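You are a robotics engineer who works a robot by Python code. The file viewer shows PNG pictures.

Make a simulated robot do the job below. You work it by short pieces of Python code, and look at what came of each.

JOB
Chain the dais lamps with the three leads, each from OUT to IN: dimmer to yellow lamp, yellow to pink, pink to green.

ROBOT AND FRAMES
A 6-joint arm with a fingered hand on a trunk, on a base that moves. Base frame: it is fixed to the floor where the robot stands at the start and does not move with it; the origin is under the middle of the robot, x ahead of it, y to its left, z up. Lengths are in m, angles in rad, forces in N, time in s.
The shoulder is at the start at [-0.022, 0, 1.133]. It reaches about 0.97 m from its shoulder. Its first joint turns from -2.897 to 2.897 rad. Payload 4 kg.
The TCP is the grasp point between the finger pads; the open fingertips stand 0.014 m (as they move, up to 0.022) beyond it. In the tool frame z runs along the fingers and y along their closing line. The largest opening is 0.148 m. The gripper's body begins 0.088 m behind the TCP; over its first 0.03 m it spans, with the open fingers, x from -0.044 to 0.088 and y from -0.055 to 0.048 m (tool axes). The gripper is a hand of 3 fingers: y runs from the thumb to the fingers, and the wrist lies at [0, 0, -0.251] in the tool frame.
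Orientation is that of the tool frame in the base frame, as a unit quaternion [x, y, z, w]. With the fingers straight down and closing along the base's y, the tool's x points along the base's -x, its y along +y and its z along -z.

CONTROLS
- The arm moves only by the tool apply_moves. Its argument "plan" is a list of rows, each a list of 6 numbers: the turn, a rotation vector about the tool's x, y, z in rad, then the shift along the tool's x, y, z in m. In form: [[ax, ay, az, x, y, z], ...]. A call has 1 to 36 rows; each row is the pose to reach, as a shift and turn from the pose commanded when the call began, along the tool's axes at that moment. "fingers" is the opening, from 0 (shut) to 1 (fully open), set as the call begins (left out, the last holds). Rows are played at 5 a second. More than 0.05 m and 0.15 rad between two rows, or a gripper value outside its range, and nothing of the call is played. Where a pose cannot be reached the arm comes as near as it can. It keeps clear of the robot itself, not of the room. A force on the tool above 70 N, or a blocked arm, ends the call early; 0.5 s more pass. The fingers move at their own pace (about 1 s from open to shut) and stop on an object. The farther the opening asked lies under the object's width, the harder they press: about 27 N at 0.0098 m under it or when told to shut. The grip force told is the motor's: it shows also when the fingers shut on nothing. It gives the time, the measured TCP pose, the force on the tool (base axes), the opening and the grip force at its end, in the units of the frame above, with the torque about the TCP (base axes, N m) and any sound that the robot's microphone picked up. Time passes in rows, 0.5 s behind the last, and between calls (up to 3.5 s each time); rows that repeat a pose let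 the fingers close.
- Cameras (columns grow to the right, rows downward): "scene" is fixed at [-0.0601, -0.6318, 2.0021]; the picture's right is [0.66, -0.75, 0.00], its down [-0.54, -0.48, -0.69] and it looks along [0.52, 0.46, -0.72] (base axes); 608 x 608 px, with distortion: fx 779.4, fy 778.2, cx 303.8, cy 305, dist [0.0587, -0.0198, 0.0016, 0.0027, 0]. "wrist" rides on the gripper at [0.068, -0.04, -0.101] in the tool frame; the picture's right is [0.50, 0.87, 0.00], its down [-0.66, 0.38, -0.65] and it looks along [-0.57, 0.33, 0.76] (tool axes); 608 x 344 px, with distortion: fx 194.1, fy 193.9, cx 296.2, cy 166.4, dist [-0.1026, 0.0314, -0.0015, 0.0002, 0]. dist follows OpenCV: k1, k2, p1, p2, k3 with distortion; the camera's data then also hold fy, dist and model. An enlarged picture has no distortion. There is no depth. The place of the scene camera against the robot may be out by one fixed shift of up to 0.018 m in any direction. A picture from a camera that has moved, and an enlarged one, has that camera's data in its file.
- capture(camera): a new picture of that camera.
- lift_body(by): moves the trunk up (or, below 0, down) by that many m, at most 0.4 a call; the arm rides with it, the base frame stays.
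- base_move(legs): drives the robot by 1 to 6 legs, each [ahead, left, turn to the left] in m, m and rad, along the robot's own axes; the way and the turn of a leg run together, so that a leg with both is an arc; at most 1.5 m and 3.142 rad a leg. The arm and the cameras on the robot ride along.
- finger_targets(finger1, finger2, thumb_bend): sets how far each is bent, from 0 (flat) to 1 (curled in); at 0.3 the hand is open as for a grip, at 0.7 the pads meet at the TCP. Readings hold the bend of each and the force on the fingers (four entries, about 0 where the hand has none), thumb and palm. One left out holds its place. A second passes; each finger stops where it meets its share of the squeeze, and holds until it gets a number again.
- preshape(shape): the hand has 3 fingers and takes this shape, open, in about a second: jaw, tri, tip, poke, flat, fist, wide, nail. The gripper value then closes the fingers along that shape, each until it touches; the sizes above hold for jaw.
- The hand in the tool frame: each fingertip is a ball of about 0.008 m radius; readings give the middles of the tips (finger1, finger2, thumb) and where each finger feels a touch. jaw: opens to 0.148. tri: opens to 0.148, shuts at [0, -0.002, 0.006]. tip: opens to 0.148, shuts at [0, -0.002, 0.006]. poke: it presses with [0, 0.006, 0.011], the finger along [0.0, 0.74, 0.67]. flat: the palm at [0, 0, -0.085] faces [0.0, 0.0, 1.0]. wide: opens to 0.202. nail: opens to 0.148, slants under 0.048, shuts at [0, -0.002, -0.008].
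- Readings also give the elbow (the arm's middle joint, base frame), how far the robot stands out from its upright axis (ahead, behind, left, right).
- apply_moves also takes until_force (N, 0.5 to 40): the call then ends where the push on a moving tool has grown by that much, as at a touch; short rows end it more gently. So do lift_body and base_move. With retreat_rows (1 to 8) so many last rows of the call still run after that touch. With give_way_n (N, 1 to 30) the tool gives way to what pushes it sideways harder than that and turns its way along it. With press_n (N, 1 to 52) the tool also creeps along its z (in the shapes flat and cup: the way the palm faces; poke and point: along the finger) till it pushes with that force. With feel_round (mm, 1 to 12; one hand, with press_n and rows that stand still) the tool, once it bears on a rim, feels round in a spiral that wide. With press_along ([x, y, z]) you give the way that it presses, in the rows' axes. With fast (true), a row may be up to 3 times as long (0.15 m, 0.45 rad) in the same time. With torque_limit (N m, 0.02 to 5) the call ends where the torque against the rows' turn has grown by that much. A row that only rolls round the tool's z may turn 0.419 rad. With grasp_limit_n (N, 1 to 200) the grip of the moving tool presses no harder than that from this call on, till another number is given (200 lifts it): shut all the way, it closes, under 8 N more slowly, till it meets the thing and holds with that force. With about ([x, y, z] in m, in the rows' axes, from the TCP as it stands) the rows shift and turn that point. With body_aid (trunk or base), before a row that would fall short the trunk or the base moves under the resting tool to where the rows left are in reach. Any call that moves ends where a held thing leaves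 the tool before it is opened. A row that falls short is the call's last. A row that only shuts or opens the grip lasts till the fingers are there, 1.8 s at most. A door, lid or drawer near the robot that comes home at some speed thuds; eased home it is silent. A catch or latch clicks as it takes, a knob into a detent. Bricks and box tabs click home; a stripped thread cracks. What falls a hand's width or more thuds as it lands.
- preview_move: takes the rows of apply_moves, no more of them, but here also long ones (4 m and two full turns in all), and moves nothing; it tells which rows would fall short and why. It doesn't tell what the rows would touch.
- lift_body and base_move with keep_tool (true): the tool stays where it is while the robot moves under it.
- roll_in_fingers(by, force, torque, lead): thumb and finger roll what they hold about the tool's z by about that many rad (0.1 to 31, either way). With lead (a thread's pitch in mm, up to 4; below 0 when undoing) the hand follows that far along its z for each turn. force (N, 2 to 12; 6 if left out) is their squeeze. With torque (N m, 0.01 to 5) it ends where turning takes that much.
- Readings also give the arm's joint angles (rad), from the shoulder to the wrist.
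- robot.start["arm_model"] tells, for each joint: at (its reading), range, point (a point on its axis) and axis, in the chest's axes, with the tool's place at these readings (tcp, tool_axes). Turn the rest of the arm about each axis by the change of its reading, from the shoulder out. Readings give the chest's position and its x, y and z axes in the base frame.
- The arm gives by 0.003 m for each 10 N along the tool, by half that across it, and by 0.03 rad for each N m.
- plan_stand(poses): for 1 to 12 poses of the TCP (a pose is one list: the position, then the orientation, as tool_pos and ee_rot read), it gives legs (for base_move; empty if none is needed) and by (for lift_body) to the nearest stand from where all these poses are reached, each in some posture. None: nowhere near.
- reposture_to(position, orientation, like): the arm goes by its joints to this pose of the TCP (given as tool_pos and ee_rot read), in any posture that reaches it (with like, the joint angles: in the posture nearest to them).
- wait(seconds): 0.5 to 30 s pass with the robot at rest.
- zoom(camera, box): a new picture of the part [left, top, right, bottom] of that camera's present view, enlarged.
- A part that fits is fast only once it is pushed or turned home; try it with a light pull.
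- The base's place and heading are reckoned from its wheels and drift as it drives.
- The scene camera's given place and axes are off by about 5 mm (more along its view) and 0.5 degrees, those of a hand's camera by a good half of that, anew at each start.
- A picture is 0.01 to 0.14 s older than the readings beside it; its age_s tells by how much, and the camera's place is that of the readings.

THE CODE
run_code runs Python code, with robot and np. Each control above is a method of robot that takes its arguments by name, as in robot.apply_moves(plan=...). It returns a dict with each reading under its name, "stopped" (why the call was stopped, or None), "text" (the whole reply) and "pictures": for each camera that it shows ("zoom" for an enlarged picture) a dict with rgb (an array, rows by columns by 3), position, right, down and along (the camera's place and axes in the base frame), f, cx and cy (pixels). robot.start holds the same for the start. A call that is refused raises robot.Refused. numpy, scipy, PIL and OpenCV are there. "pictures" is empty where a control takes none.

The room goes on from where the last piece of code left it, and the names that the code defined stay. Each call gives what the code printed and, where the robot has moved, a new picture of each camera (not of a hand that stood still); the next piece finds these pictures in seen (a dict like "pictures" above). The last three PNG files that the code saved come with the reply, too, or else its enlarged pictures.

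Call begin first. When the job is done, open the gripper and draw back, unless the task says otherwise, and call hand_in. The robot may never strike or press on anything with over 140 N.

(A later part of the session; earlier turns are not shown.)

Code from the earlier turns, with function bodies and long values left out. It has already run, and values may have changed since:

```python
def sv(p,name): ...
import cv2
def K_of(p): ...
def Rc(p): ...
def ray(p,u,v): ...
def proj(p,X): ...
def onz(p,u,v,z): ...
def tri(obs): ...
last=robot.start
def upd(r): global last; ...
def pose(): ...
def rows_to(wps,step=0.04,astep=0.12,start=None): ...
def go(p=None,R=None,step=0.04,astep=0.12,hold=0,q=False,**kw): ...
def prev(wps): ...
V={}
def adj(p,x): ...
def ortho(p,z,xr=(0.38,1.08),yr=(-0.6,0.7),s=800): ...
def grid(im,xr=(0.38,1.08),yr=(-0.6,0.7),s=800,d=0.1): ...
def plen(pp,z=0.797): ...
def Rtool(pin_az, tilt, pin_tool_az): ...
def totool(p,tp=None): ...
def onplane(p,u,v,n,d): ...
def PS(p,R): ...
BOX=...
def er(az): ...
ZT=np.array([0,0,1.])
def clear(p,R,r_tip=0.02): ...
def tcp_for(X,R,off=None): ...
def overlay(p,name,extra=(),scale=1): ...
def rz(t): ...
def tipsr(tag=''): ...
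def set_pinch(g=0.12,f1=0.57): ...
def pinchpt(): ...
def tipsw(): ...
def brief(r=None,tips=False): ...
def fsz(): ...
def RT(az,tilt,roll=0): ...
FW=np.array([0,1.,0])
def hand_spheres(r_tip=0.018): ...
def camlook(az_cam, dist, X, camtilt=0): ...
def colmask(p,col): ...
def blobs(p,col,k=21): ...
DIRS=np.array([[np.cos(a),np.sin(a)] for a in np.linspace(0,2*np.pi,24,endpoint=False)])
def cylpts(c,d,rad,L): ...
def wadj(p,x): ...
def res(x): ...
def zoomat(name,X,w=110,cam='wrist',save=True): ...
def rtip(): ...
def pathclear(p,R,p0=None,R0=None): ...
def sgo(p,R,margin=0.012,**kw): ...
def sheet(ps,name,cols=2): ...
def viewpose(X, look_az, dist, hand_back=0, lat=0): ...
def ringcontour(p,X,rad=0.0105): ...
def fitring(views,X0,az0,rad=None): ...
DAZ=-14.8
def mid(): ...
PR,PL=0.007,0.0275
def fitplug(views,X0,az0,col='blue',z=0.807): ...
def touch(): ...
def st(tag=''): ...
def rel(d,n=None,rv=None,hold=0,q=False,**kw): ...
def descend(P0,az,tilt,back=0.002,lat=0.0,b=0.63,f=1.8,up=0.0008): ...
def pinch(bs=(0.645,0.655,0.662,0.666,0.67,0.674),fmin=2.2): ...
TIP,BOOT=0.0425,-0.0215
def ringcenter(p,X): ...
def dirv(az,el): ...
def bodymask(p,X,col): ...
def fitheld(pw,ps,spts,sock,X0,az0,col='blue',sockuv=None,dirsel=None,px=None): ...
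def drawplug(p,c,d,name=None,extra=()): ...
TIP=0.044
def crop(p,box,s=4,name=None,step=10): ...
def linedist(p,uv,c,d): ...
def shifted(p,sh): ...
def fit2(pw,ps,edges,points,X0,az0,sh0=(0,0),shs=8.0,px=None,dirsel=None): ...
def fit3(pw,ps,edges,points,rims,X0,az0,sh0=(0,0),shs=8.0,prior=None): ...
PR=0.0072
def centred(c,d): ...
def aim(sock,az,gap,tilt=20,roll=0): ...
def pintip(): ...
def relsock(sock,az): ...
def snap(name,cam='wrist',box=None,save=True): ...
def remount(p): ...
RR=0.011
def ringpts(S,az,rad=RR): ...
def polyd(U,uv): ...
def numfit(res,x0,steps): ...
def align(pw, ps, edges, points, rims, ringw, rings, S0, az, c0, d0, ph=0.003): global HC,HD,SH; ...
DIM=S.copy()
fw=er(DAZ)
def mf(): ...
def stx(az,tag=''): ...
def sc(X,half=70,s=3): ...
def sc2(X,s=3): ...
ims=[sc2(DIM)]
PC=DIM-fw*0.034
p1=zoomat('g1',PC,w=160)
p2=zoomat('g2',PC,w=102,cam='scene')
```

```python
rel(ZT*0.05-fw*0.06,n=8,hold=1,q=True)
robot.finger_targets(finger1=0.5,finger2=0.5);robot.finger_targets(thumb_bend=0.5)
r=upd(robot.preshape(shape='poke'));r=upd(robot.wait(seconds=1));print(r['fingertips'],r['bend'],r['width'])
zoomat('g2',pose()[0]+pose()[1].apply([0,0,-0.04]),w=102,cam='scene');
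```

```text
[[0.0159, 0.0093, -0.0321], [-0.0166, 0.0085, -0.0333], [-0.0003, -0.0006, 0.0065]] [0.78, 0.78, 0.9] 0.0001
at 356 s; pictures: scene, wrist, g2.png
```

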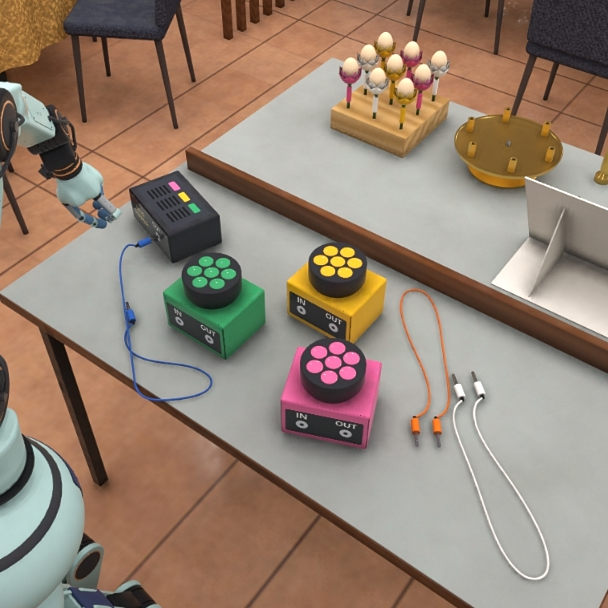

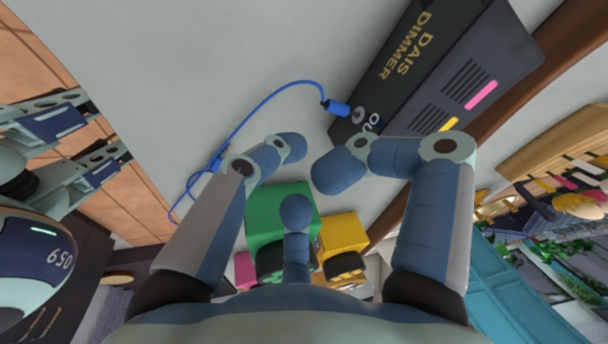

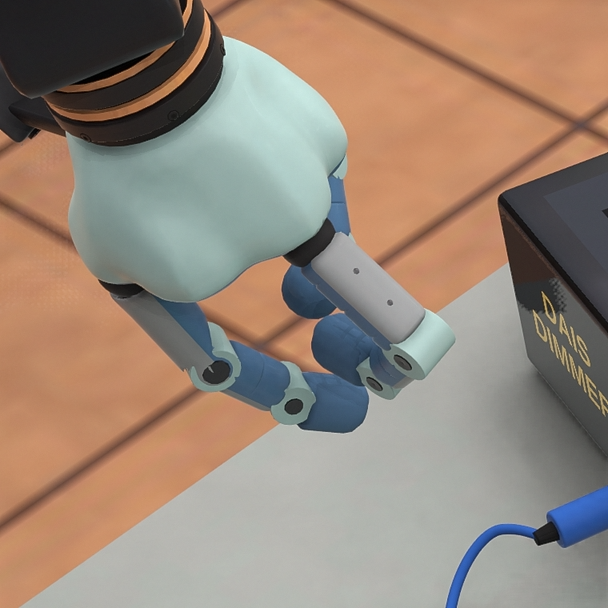

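```python
def fitin(pw,ps,S0,az,col,boot_s=None,boot_w=None,depth0=0.011,px=None,ring_s=None):
    # plug whose pin passes through the hole: unknown depth, heading, pitch, and socket shift
    X0=S0-er(az)*(TIP-depth0)
    if px is None:
        m=colmask(pw,col);b=bodymask(pw,X0,col);mm_=np.zeros(m.shape,np.uint8);mm_[b[:,1].astype(int),b[:,0].astype(int)]=1
        px=np.argwhere((cv2.dilate(mm_,np.ones((13,13),np.uint8))>0)&m)[:,::-1].astype(float)
    sup=(px@DIRS.T).max(0)+0.5
    if ps is not None: ps=shifted(ps,(ringcenter(ps,S0) if ring_s is None else np.array(ring_s))-proj(ps,S0))
    def geo(x):
        d=dirv(x[1],x[2]);return S0+x[3:6]-d*(TIP-x[0]),d
    def res(x):
        c,d=geo(x);out=list(((proj(pw,cylpts(c,d,PR,PL))@DIRS.T).max(0)-sup)/4)
        if boot_s is not None: out+=list((proj(ps,c+d*BOOT-x[3:6])-boot_s)/1.5)
        if boot_w is not None: out+=list((proj(pw,c+d*BOOT)-boot_w)/3)
        return np.r_[out,x[3:6]/0.001,(x[1]-az)/5,x[2]/5]
    s=numfit(res,np.r_[depth0,az,2,0,0,0],[1e-4,.2,.2,1e-4,1e-4,1e-4]);x=s.x;c,d=geo(x)
    print('depth mm %.1f yaw %.1f pitch %.1f'%(x[0]*1000,x[1]-az,x[2]),'shift',np.round(x[3:6]*1000,1),'rms',np.sqrt(np.mean(s.fun**2)).round(2));return c,d
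c,d=fitin(p1,p2,DIM,DAZ,'blue',boot_s=(248,334),ring_s=(379.5,278))
BE=c+d*BOOT;print(BE,(BE-DIM)@fw,(BE-DIM)@er(DAZ+90),(BE-DIM)[2])
drawplug(p1,c,d,'g1.png',extra=[BE]);
def poke_spheres(r_tip=0):
    S=[]
    chains=[('f1',30,[(0.036,-0.09,0.012),(0.066,-0.052,0.012),(0.04,-0.026,0.01),(0.018,-0.033,0.009)]),('f2',150,[(0.036,-0.09,0.012),(0.066,-0.052,0.012),(0.04,-0.026,0.01),(0.018,-0.033,0.009)]),('th',270,[(0.036,-0.09,0.012),(0.04,-0.04,0.012),(0.017,-0.01,0.01),(0.0,0.0065,0.009)])]
    for nm,az,ch in chains:
        for a,b in zip(ch,ch[1:]):
            for t in(0,.33,.66,1):
                r,z,q=np.array(a)*(1-t)+np.array(b)*t;S.append((nm,er(az)*r+ZT*z,q))
    return S+[('palm',ZT*-0.115,0.047),('palm',ZT*-0.16,0.04),('wrist',ZT*-0.2,0.045),('wrist',ZT*-0.25,0.055),('cam',np.array([0.073,-0.043,-0.108]),0.021)]
pinch_spheres=hand_spheres;hand_spheres=poke_spheres
PK=np.array([0,-0.0005,0.0065])
for tilt in (30,40,50):
    R=RT(DAZ,tilt);print(tilt,[clear(DIM-fw*g-R.apply(PK),R) for g in(0.07,0.044)],robot.preview_move(plan=rows_to([(DIM-fw*0.07-R.apply(PK),R)],0.1,0.3))['text'][:60])
```

```text
depth mm 10.8 yaw 0.7 pitch 1.3 shift [-0.  -0.4 -0.4] rms 0.33
[0.6721 0.4768 0.8416] -0.054662011748422196 -0.0010402622316324688 -0.001613841553316453
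30 [{'table': (0.0345, 'th')}, {'table': (0.0345, 'th'), 'dimmer': (0.0332, 'f1')}] every row is in reach
fingertips at the last pose, as now be
40 [{'table': (0.0346, 'th')}, {'table': (0.0346, 'th'), 'dimmer': (0.0356, 'th')}] every row is in reach
fingertips at the last pose, as now be
50 [{'table': (0.0309, 'th')}, {'table': (0.0309, 'th'), 'dimmer': (0.0357, 'th')}] every row is in reach
fingertips at the last pose, as now be
at 356 s; pictures: scene, wrist, g1.png
```

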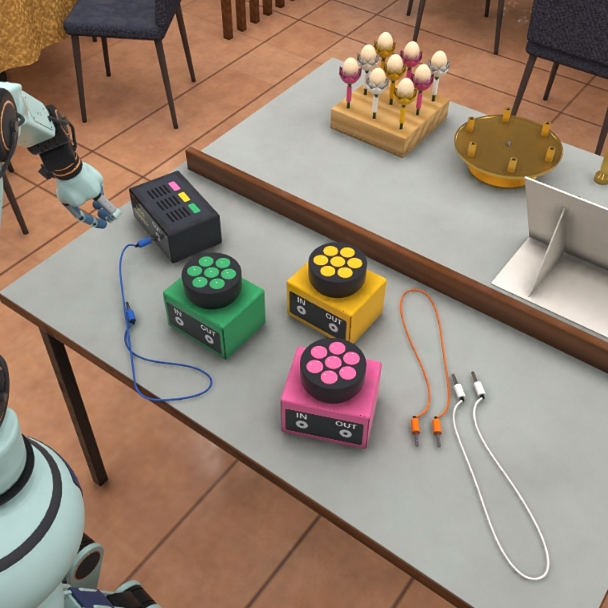

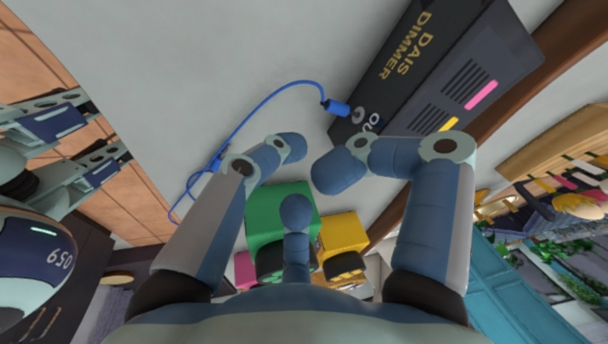

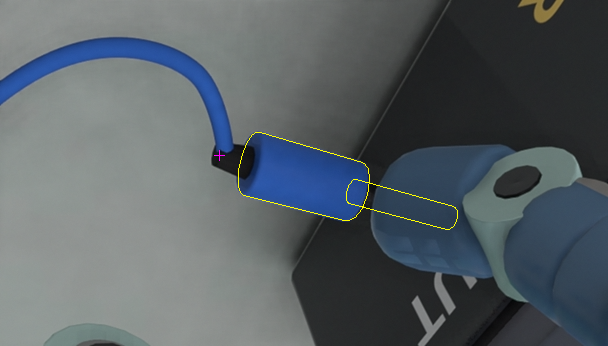

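```python
R=RT(DAZ,45);lf=er(DAZ+90)
T0=BE-fw*0.014+ZT*0.0015
sgo(T0+ZT*0.03-fw*0.005-R.apply(PK),R,step=0.015,astep=0.08,hold=2)
sgo(T0-R.apply(PK),R,step=0.005,hold=4)
def thumbw(): return tipsw()[2]
def stp(az,S,tag=''):
    F=mf();e=thumbw()-S;print(tag,'F',np.round([F@er(az),F@er(az+90),F[2]],1),'thumb-sock',np.round(np.array([e@er(az),e@er(az+90),e[2]])*1000,1),'tip',last['fingertips'][2],'ff',last['finger forces'][4],touch(),(last['stopped'] or '')[:50],[l for l in last['text'].split('\n') if 'sound' in l.lower() or 'click' in l or 'microphone' in l])
stp(DAZ,DIM)
p1=zoomat('g1',BE+fw*0.015,w=160);p2=zoomat('g2',BE+fw*0.015,w=102,cam='scene');crop(p2,(180,200,440,400),4,'g2.png');
```

```text
F [ 0.  -0.1 -0.2] thumb-sock [-66.9  -0.8   0.8] tip [-0.0003, -0.0006, 0.0065] ff 0.0   []
at 361 s; pictures: scene, wrist, g1.png, g2.png
```

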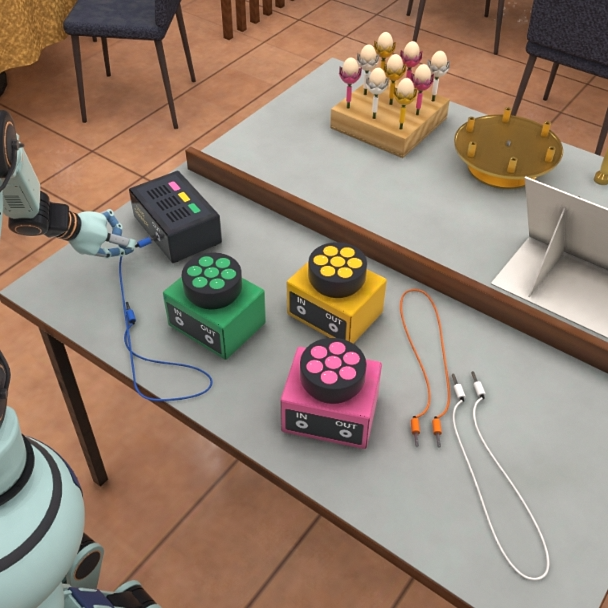

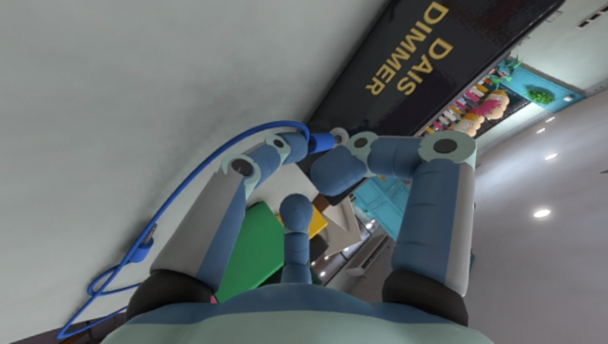

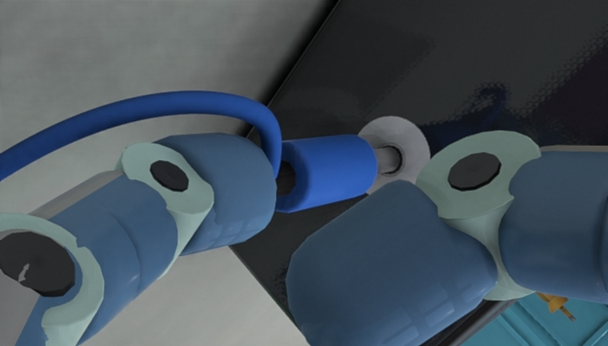

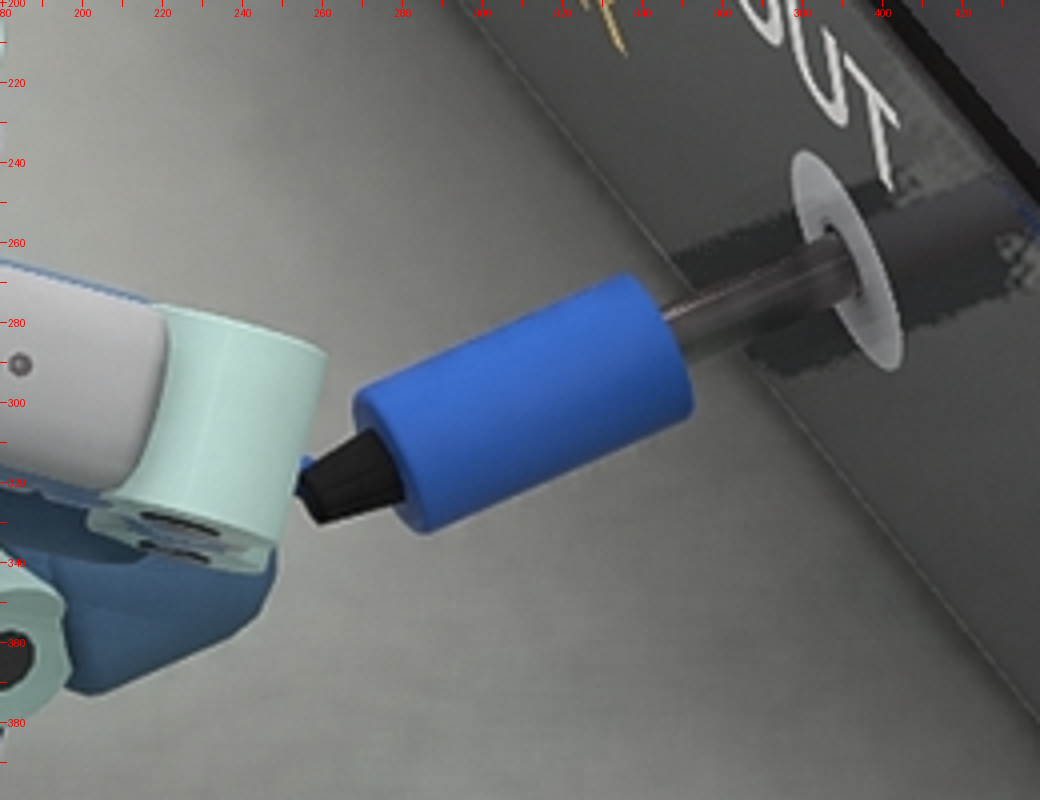

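```python
rel(ZT*0.0015,n=1,hold=1,q=True)
ims=[]
for i in range(6):
    rel(fw*0.003,n=3,hold=4,q=True,until_force=12);stp(DAZ,DIM,i);ims.append(sc2(DIM))
    if mf()@fw<-9 or last['stopped']: break
sheet(ims[-4:],'g.png')
```

```text
0 F [ 0.1  0.1 -0.1] thumb-sock [-64.2  -2.7   3. ] tip [-0.0003, -0.0006, 0.0065] ff 0.0   []
1 F [-2.2  0.1  0.4] thumb-sock [-62.3  -1.4  -0.1] tip [-0.0003, -0.0006, 0.0065] ff 0.8 [-, -, [0.0009, 0.0027, 0.0128]]  []
2 F [-5.6  0.2  0.2] thumb-sock [-61.8  -2.2   1.1] tip [-0.0003, -0.0006, 0.0065] ff 2.9 [-, -, [0.0004, 0.002, 0.0138]]  []
3 F [-4.4  0.2  0.6] thumb-sock [-57.9  -1.2   0.9] tip [-0.0003, -0.0006, 0.0065] ff 1.4 [-, -, [0.0003, 0.0024, 0.014]]  []
4 F [-6.   0.4  0.3] thumb-sock [-55.4  -1.    0.8] tip [-0.0003, -0.0006, 0.0065] ff 3.5 [-, -, [-0.0005, 0.0023, 0.0139]]  []
5 F [-8.5  0.5  0.6] thumb-sock [-54.   -1.1   2.5] tip [-0.0003, -0.0006, 0.0065] ff 6.3 [-, -, [-0.0008, 0.001, 0.015]]  []
at 371 s; pictures: scene, wrist, g.png
```

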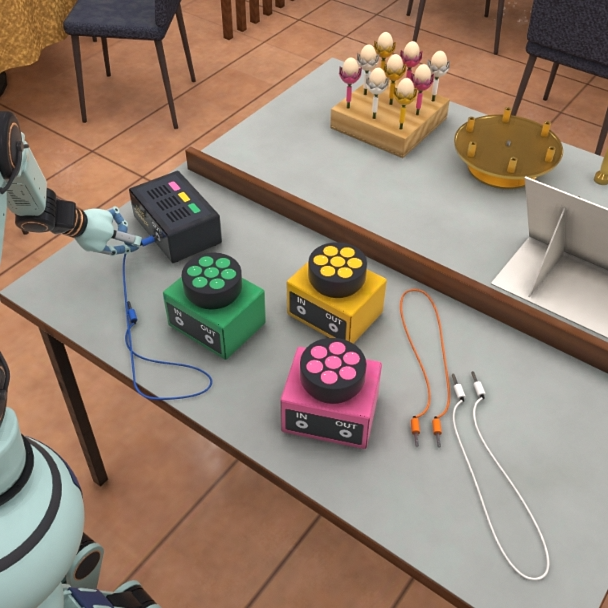

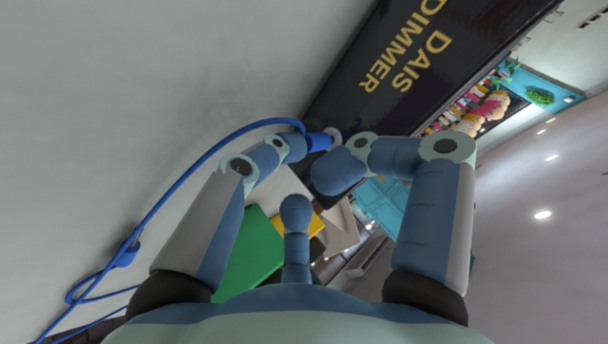

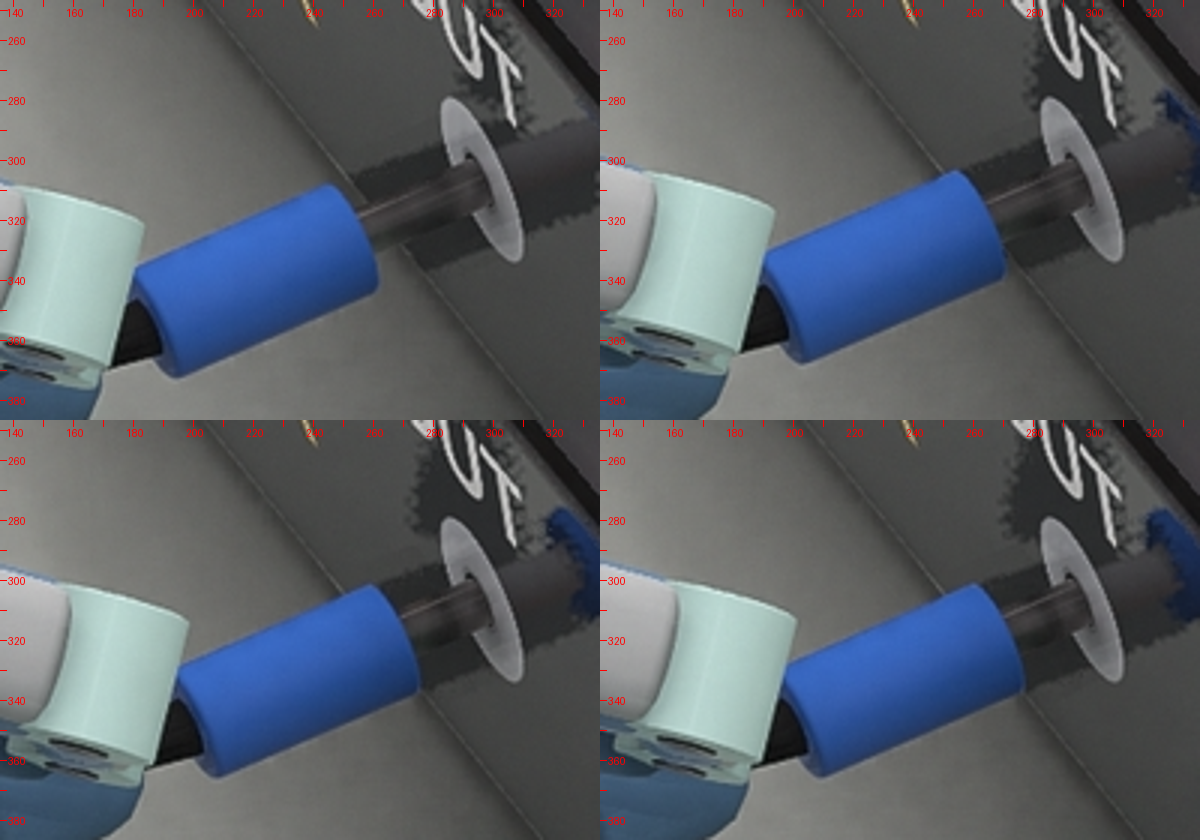

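```python
ims=[]
for i in range(6):
    rel(fw*0.0015,n=2,hold=4,q=True,until_force=12);stp(DAZ,DIM,i);ims.append(sc2(DIM))
    if mf()@fw<-15 or last['stopped']: break
sheet(ims[-6:],'g.png')
```

```text
0 F [-12.4   0.7   2.6] thumb-sock [-53.8  -1.1   2.6] tip [-0.0003, -0.0006, 0.0065] ff 10.3 [-, -, [-0.0009, 0.0012, 0.0152]]  []
1 F [-13.8   0.7   1.5] thumb-sock [-53.8  -0.2   3.4] tip [-0.0003, -0.0006, 0.0065] ff 10.6 [-, -, [-0.0014, 0.0007, 0.0159]]  []
2 F [-8.9  0.1 -0.1] thumb-sock [-49.4  -0.    5.2] tip [0.0005, 0.001, 0.0053] ff 6.7 [-, -, [-0.0012, 0.0021, 0.0138]]  []
3 F [-10.    0.5   0.6] thumb-sock [-46.9  -0.7   4.3] tip [0.0009, 0.0002, 0.0061] ff 8.1 [-, -, [-0.0008, 0.0014, 0.015]]  []
4 F [-10.    0.2   0.5] thumb-sock [-46.4  -0.2   3.4] tip [0.0009, 0.0002, 0.0061] ff 7.0 [-, -, [-0.0015, 0.0023, 0.0136]]  []
5 F [-10.3   0.2   1.2] thumb-sock [-45.4   0.5   4.2] tip [0.0009, 0.0002, 0.0061] ff 7.2 [-, -, [-0.0008, 0.0015, 0.015]]  []
at 380 s; pictures: scene, wrist, g.png
```

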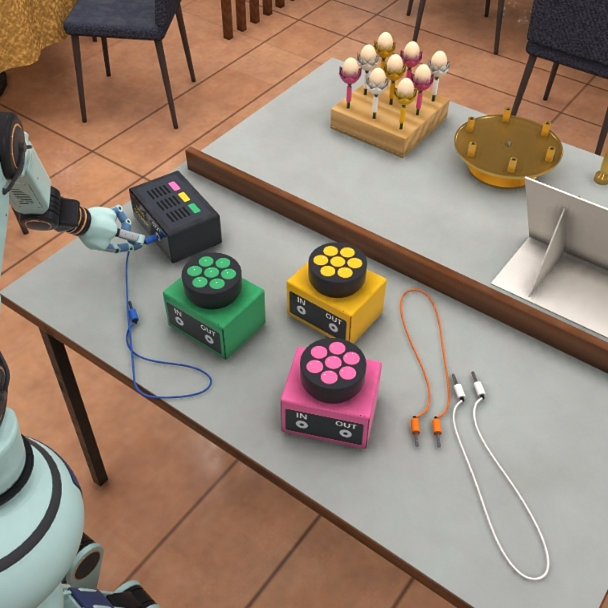

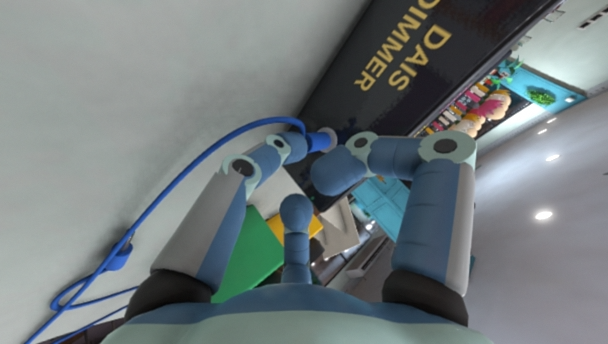

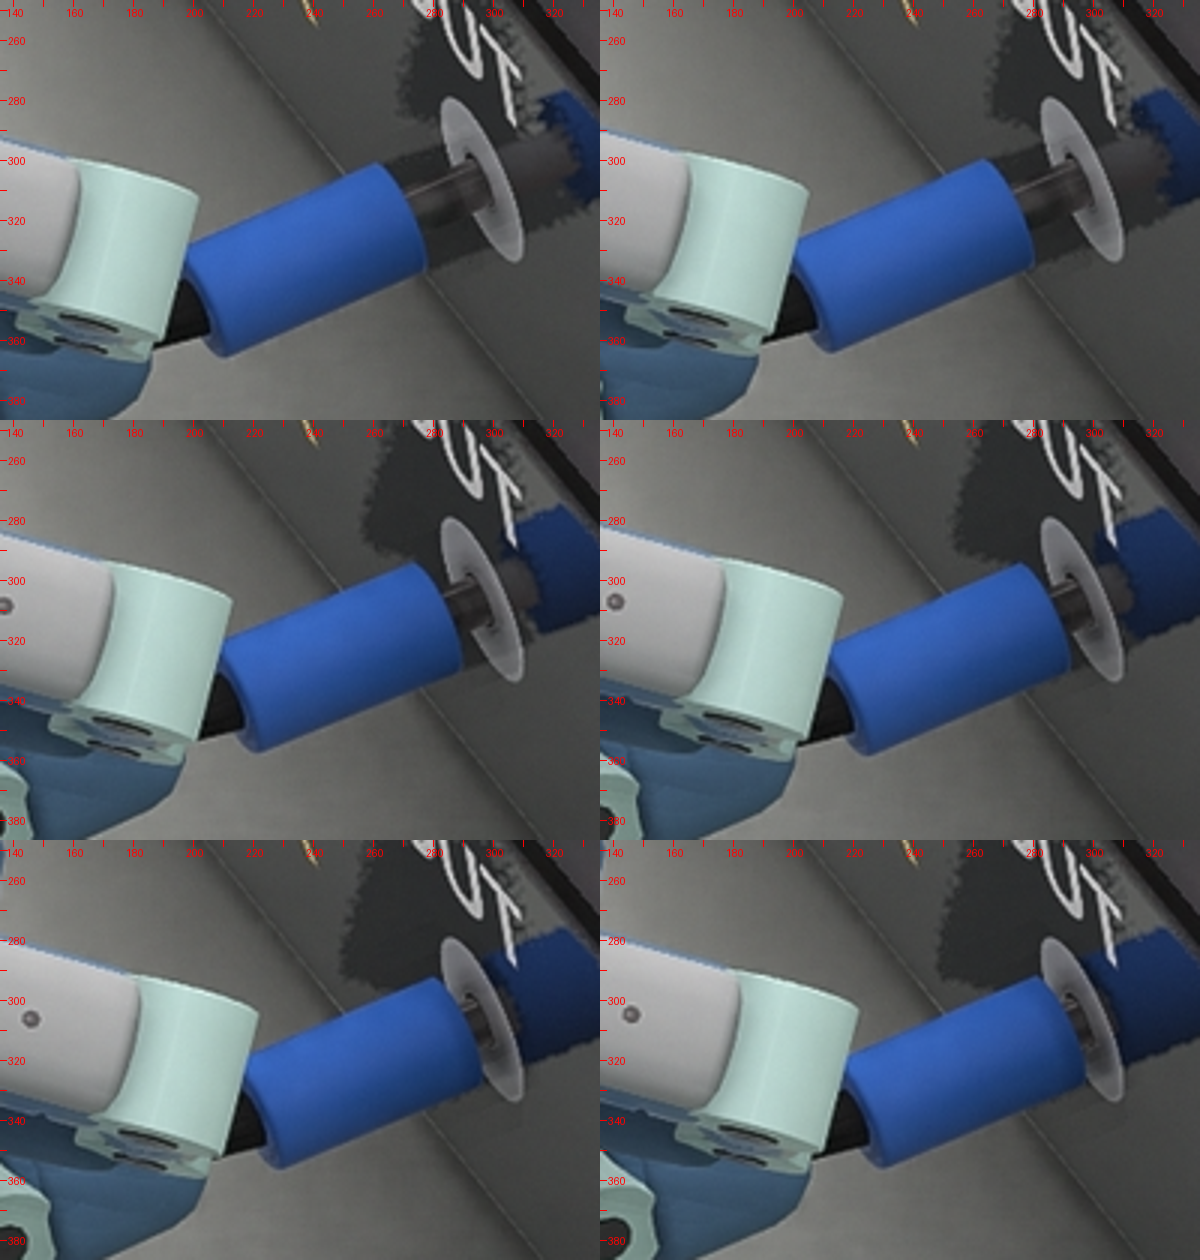

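```python
ims=[]
for i in range(6):
    rel(fw*0.0015,n=2,hold=4,q=True,until_force=12);stp(DAZ,DIM,i);ims.append(sc2(DIM))
    if mf()@fw<-15.5 or last['stopped']: break
sheet(ims[-6:],'g.png');print(last['text'])
```

```text
0 F [-9.3 -0.   0.3] thumb-sock [-41.9   0.8   3.7] tip [0.0009, 0.0002, 0.0061] ff 7.2 [-, -, [-0.0008, 0.001, 0.0148]]  []
1 F [-11.8   0.6   1.1] thumb-sock [-42.5   0.3   2.5] tip [0.0009, 0.0002, 0.0061] ff 9.2 [-, -, [-0.0009, 0.0014, 0.0138]]  []
2 F [-14.3   0.1   1.5] thumb-sock [-41.9  -0.6   2.4] tip [-0.0002, -0.0008, 0.0061] ff 11.8 [-, -, [-0.0003, 0.0, 0.0148]]  []
3 F [-15.1  -1.1   0.7] thumb-sock [-42.1  -1.7   1.9] tip [0.0001, -0.0007, 0.0055] ff 12.5 [-, -, [-0.0007, 0.0012, 0.015]]  []
4 F [-15.1  -1.7   0.8] thumb-sock [-41.9  -1.6   2.2] tip [0.0001, -0.0007, 0.0055] ff 14.3 [-, -, [-0.0011, 0.0012, 0.0148]]  []
5 F [-14.2  -2.8   0.3] thumb-sock [-37.6  -2.4   2.8] tip [0.0001, -0.0007, 0.0055] ff 11.8 [-, -, [-0.0005, 0.0023, 0.0146]]  []
time: 388.5
tool_pos: [0.685, 0.4719, 0.8505]
ee_rot: [0.733, 0.565, 0.231, 0.301]
force: [-14.2, 0.4, 0.5]
mean force: [-14.47, 0.95, 0.28]
ft_torque: [0.01, 0.15, -0.02]
width: 0.0001
finger_force: 0.0
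shape: poke
bend: [0.78, 0.78, 0.9]
finger forces: [0.1, 0.0, 0.0, 0.0, 11.8, 0.1]
fingertips: [[0.0159, 0.0093, -0.0321], [-0.0166, 0.0085, -0.0333], [0.0001, -0.0007, 0.0055]]
touch: [-, -, [-0.0005, 0.0023, 0.0146]]
joint angles: [-0.742, 0.887, 0.0, 1.649, -1.576, 0.705, 2.363]
elbow: [0.382, 0.3653, 1.3101]
joints allow a turn about the tool's z of: [0.524, -5.236]
trunk travel left (down, up): [-0.282, 0.035]
robot x, y, heading: [0.1495, 0.1467, 0.001]
stands out: [0.556, 0.273, 0.442, 0.26]
chest position: [0.0957, 0.1499, 1.1364]
chest axes: [[0.9924, 0.0029, -0.1227], [-0.003, 1.0, 0.0], [0.1227, 0.0004, 0.9924]]
at 389 s; pictures: scene, wrist, g.png
```

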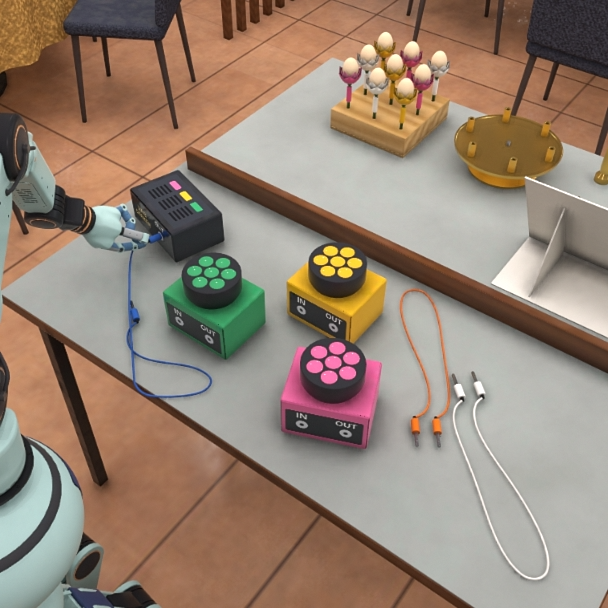

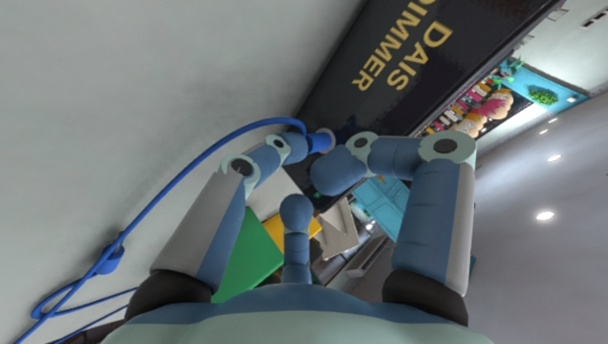

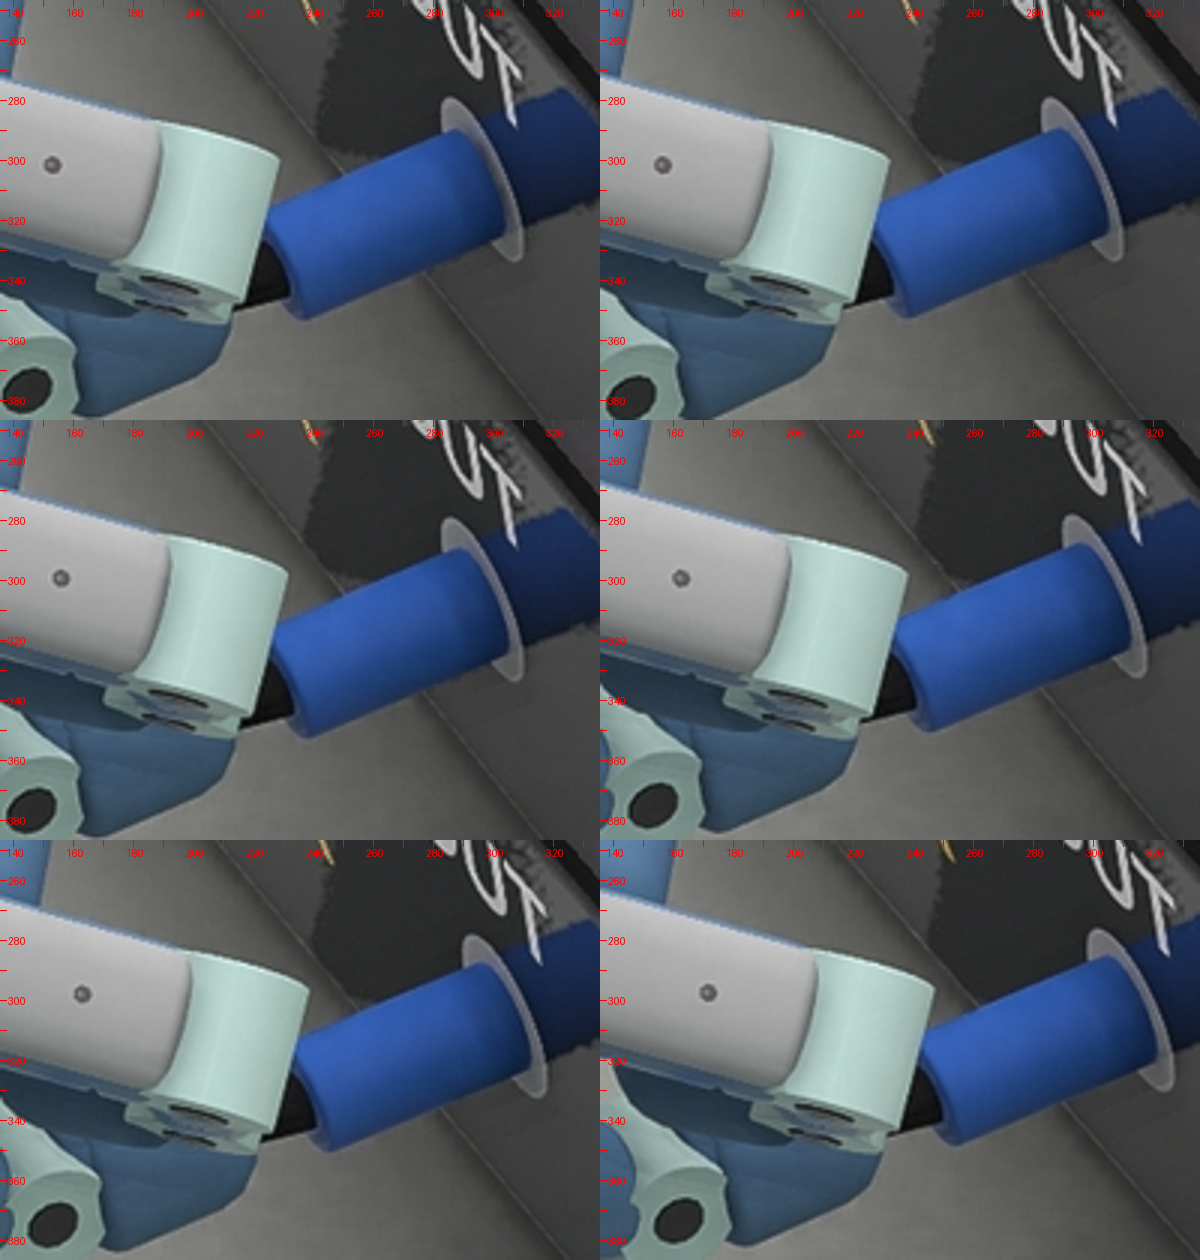

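```python
rel(-fw*0.016,n=5,hold=1,q=True);stp(DAZ,DIM)
rel(ZT*0.07-fw*0.01,n=8,hold=2,q=True)
BOX['dimmer']['c']=list(np.array(BOX['dimmer']['c'])+fw[:2]*0.004)
def to_pinch(b=0.5):
    global hand_spheres
    upd(robot.preshape(shape='jaw'));upd(robot.apply_moves(plan=[[0]*6]*3,fingers=0.5))
    robot.finger_targets(thumb_bend=1.0);robot.finger_targets(finger1=b,finger2=b);tipsr('pinch shape');hand_spheres=pinch_spheres
sgo([0.58,0.42,0.96],RT(20,25),step=0.02,astep=0.08)
to_pinch()
sgo([0.53,0.37,0.92],RT(60,20),step=0.02,astep=0.08,hold=3)
p=zoomat('g1',[0.545,0.35,0.807],w=200);zoomat('g2',[0.62,0.40,0.82],w=160,cam='scene');
```

```text
F [ 0.2  0.1 -0.2] thumb-sock [-47.8  -1.3   0.5] tip [0.0001, -0.0007, 0.0055] ff 0.1   []
pinch shape [0.5, 0.5, 1.0] [(0.045, 0.0061), (0.0443, 0.0055), (-0.0293, -0.0384)] [0.0, 0.0, 0.1, 0.0, 0.0, 0.0] w 0.0438 gf 0.1
at 403 s; pictures: scene, wrist, g1.png, g2.png
```

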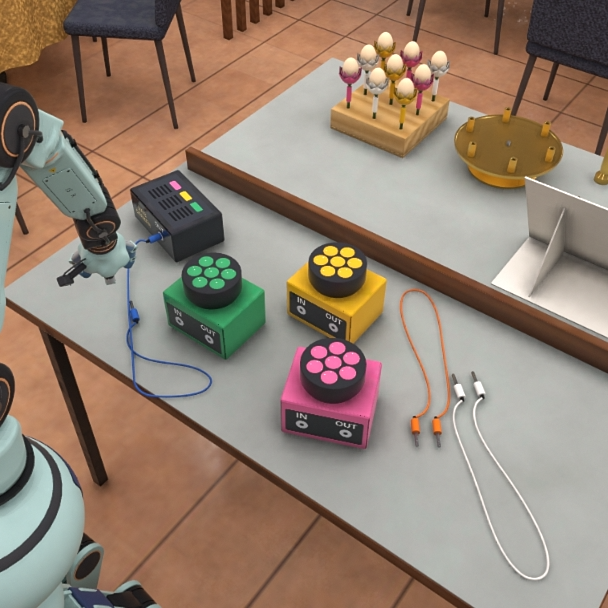

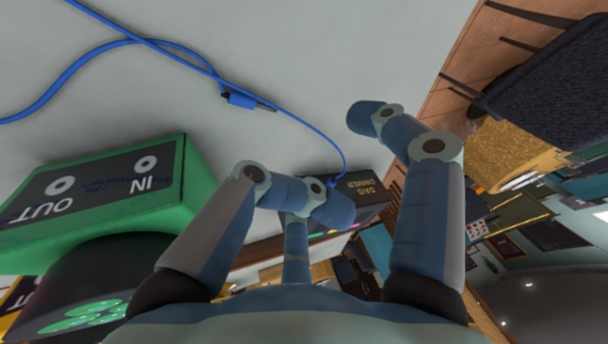

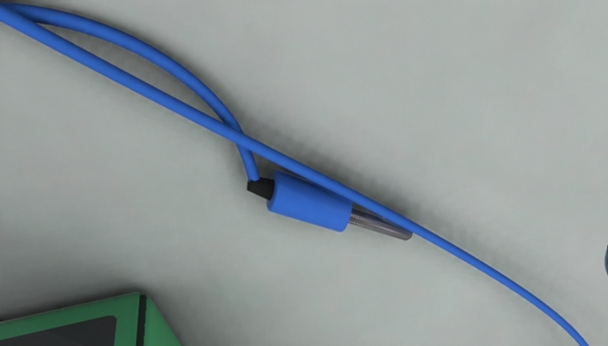

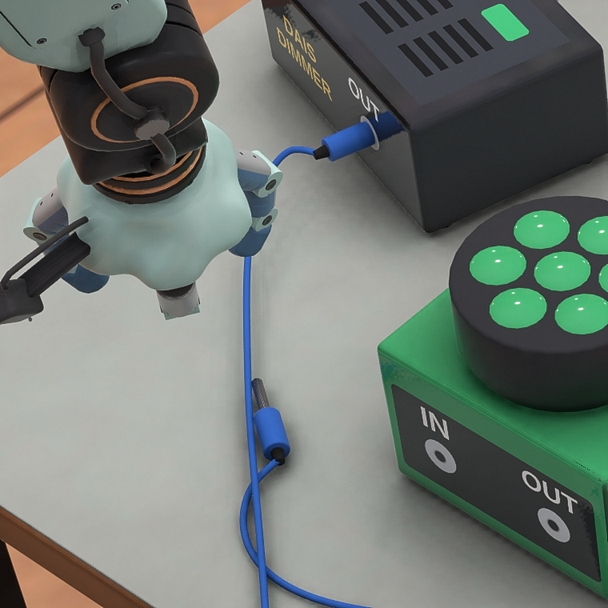

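```python
print([onz(p,*uv,0.803).round(4).tolist() for uv in[(0,12),(120,80),(240,140),(340,190),(420,231),(500,277),(560,315),(588,345)]])
print('tip',onz(p,411,236,0.807),'boot',onz(p,250,186,0.807),'body',onz(p,310,203,0.807))
s2=V['g2']
print([onz(s2,*uv,0.803).round(4).tolist() for uv in[(247,260),(246,320),(248,380),(251,440),(256,500),(264,600)]])
print('tip',onz(s2,256,379,0.807),'boot',onz(s2,280,462,0.807))
```

```text
[[0.4883, 0.2787, 0.803], [0.5067, 0.2999, 0.803], [0.528, 0.3284, 0.803], [0.5509, 0.3589, 0.803], [0.5747, 0.3899, 0.803], [0.608, 0.4295, 0.803], [0.643, 0.4684, 0.803], [0.6739, 0.4929, 0.803]]
tip [0.5736 0.385  0.807 ] boot [0.5425 0.3276 0.807 ] body [0.5522 0.3468 0.807 ]
[[0.6317, 0.4659, 0.803], [0.5991, 0.4277, 0.803], [0.5688, 0.3897, 0.803], [0.5401, 0.3528, 0.803], [0.5132, 0.3164, 0.803], [0.4703, 0.2588, 0.803]]
tip [0.5702 0.3836 0.807 ] boot [0.5381 0.3251 0.807 ]
at 403 s; pictures: none, as the robot has not moved
```

```python
robot.finger_targets(finger1=0.69,finger2=0.69);tipsr()
R=RT(55,10);PC_=FW*0.005+ZT*0.006
sgo(tcp_for([0.615,0.400,0.86],R,PC_),R,step=0.02,hold=1)
sgo(tcp_for([0.615,0.400,0.817],R,PC_),R,step=0.008,hold=2,margin=0.004)
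rel(ZT*-0.012,n=12,until_force=1.8,q=True);st('touch');rel(ZT*0.0012,n=1,hold=1,q=True);print(mid())
rel(er(142)*0.06,n=12,hold=1,q=True,until_force=5);st()
rel(er(240)*0.075,n=15,hold=1,q=True,until_force=5);st();print(mid())
rel(ZT*0.03+er(-30)*0.005,n=4,q=True)
robot.finger_targets(finger1=0.5,finger2=0.5)
sgo([0.54,0.38,0.91],RT(60,20),step=0.02,astep=0.08,hold=3)
p=zoomat('g1',[0.545,0.35,0.807],w=200)
```

```text
[0.69, 0.69, 1.0] [(0.0089, 0.0054), (0.01, 0.0064), (-0.0272, -0.041)] [0.0, 0.0, 0.0, 0.1, 0.1, 0.0] w 0.0378 gf 0.1
  STOP: stopped in row 10: the force on the tool changed by as much as was asked; the commanded po
touch t 411.2 z 0.816 F [0.3, 0.2, -0.1] tips [[0.0098, 0.005, 0.0064], [-0.0088, 0.0047, 0.0064]] ff [0.0, 0.1, 0.1]  stopped in row 10: the force on the tool changed by as much 
[0.6164 0.3982 0.8103]
 t 415.0 z 0.8168 F [0.6, 1.1, 0.3] tips [[0.0084, 0.0055, 0.0061], [-0.0088, 0.0047, 0.0064]] ff [0.0, 0.0, 0.0]  
 t 418.7 z 0.8165 F [0.1, -0.2, 0.5] tips [[0.0084, 0.0055, 0.0061], [-0.0088, 0.0047, 0.0064]] ff [0.0, 0.0, 0.0]  
[0.5305 0.3707 0.8112]
at 423 s; pictures: scene, wrist, g1.png
```

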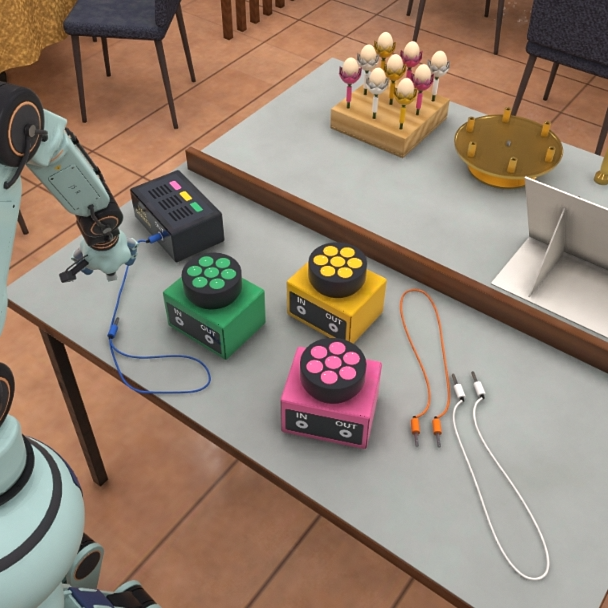

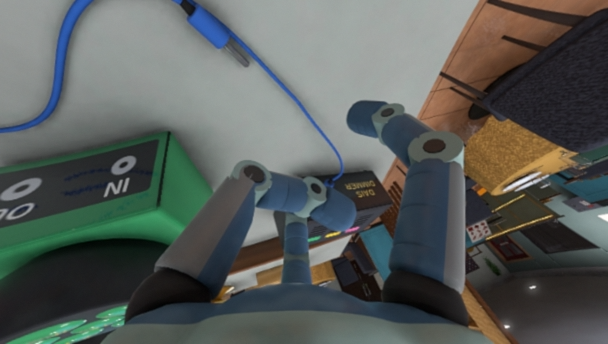

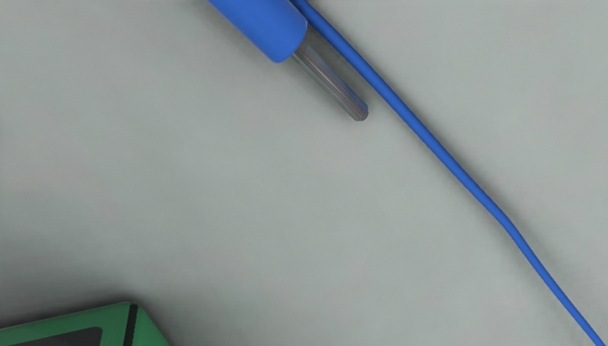

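```python
sgo([0.475,0.33,0.90],RT(50,15),step=0.02,astep=0.08,hold=3)
p=zoomat('g1',[0.485,0.33,0.807],w=220);s2=zoomat('g2',[0.50,0.29,0.82],w=150,cam='scene');
```

```text
at 424 s; pictures: scene, wrist, g1.png, g2.png
```

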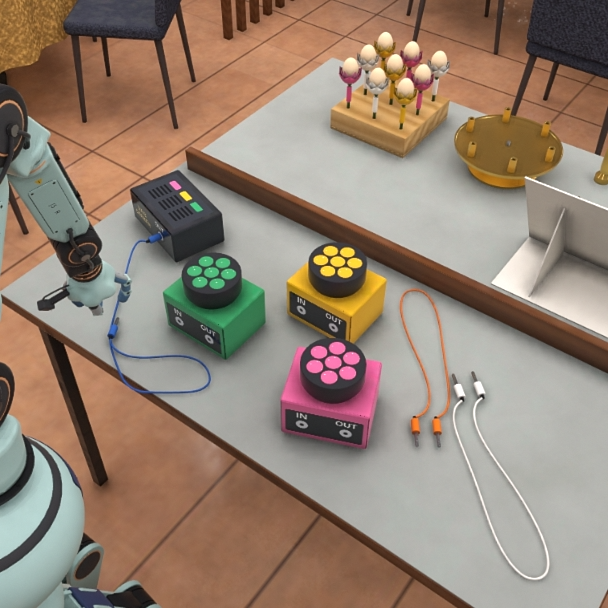

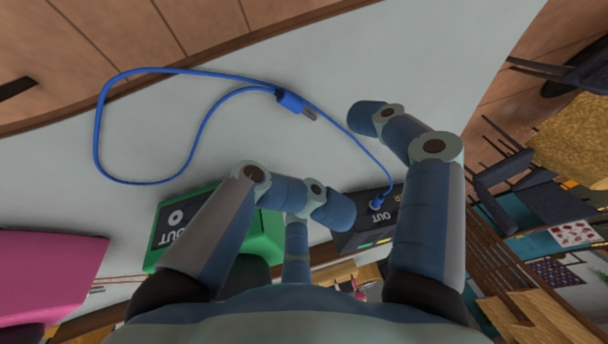

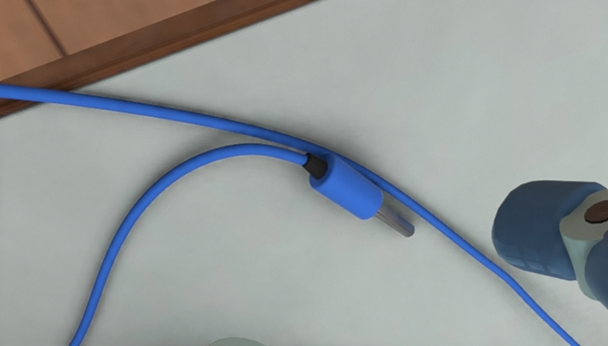

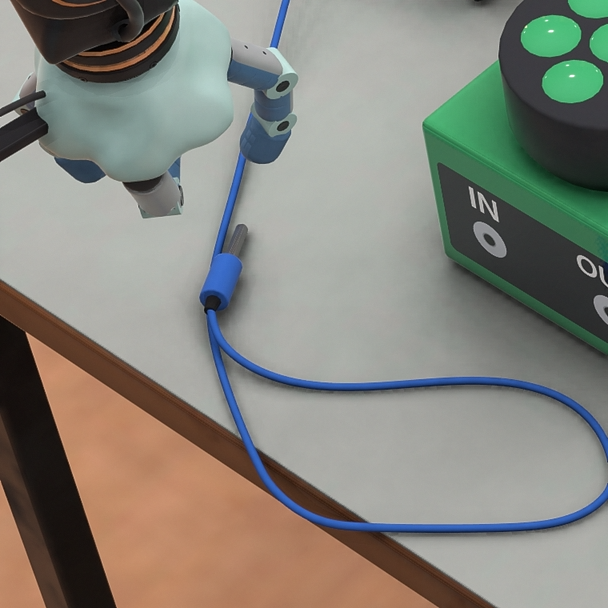

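```python
YI=np.array([0.7705,0.0755,0.8425]);YO=np.array([0.778,-0.004,0.8425]);YAZ=5.2;YM=(YI+YO)/2
robot.finger_targets(finger1=0.45,finger2=0.45);upd(robot.wait(seconds=0.5))
sgo([0.50,0.30,1.02],RT(40,15))
VP=[]
for az,dist,hb in [(5,0.27,15),(-20,0.29,10),(30,0.30,10)]:
    p,R=viewpose(YM,az,dist,hb);print(p,clear(p,R,0.055),robot.preview_move(plan=rows_to([(p,R)],0.1,0.3))['text'][:50]);VP.append((p,R))
```

```text
[0.706  0.0301 0.9745] {'yellow': (0.0302, 'f2')} every row is in reach
fingertips at the last pose,
[0.7105 0.0593 0.9964] {} every row is in reach
fingertips at the last pose,
[ 0.7103 -0.0008  1.0047] {} every row is in reach
fingertips at the last pose,
at 427 s; pictures: scene, wrist
```

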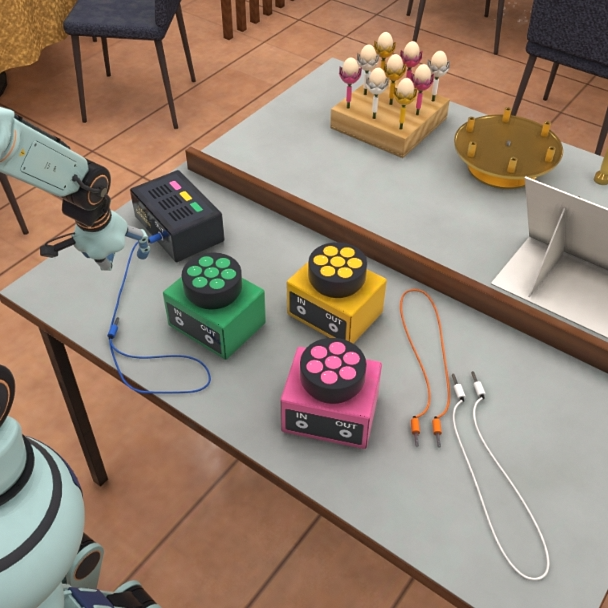

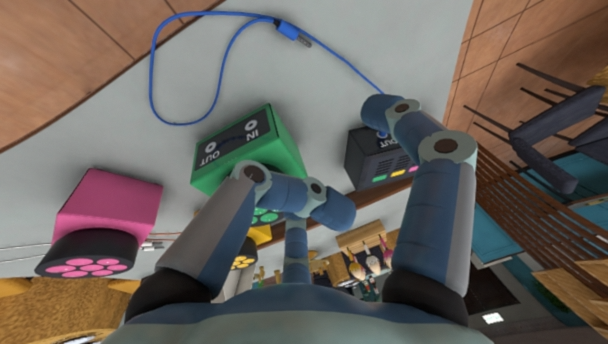

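```python
sgo([0.62,0.06,1.04],VP[1][1])
YV=[];YW=[]
for i in (1,0,2):
    p,R=VP[i];sgo(p,R,hold=4,step=0.025);YV.append(zoomat('yv%d'%i,YM,w=110,save=False));YW.append(snap('yw%d'%i,save=False))
sheet(YV,'dv.png')
YI,a=fitring(YV,YI,YAZ,RR);YO,a=fitring(YV,YO,YAZ,RR);print(np.linalg.norm(YI-YO),np.rad2deg(np.arctan2(*(YI-YO)[1::-1]))-90)
overlay(YW[1],'ov.png',[YI,YO],2)
```

```text
ring [0.7682 0.0736 0.8428 4.7247 0.0105] rms mm 0.61
ring [ 0.7743 -0.0062  0.8429  4.4138  0.0105] rms mm 0.532
0.08004239013741596 4.3829386637030865
at 435 s; pictures: scene, wrist, dv.png, ov.png
```

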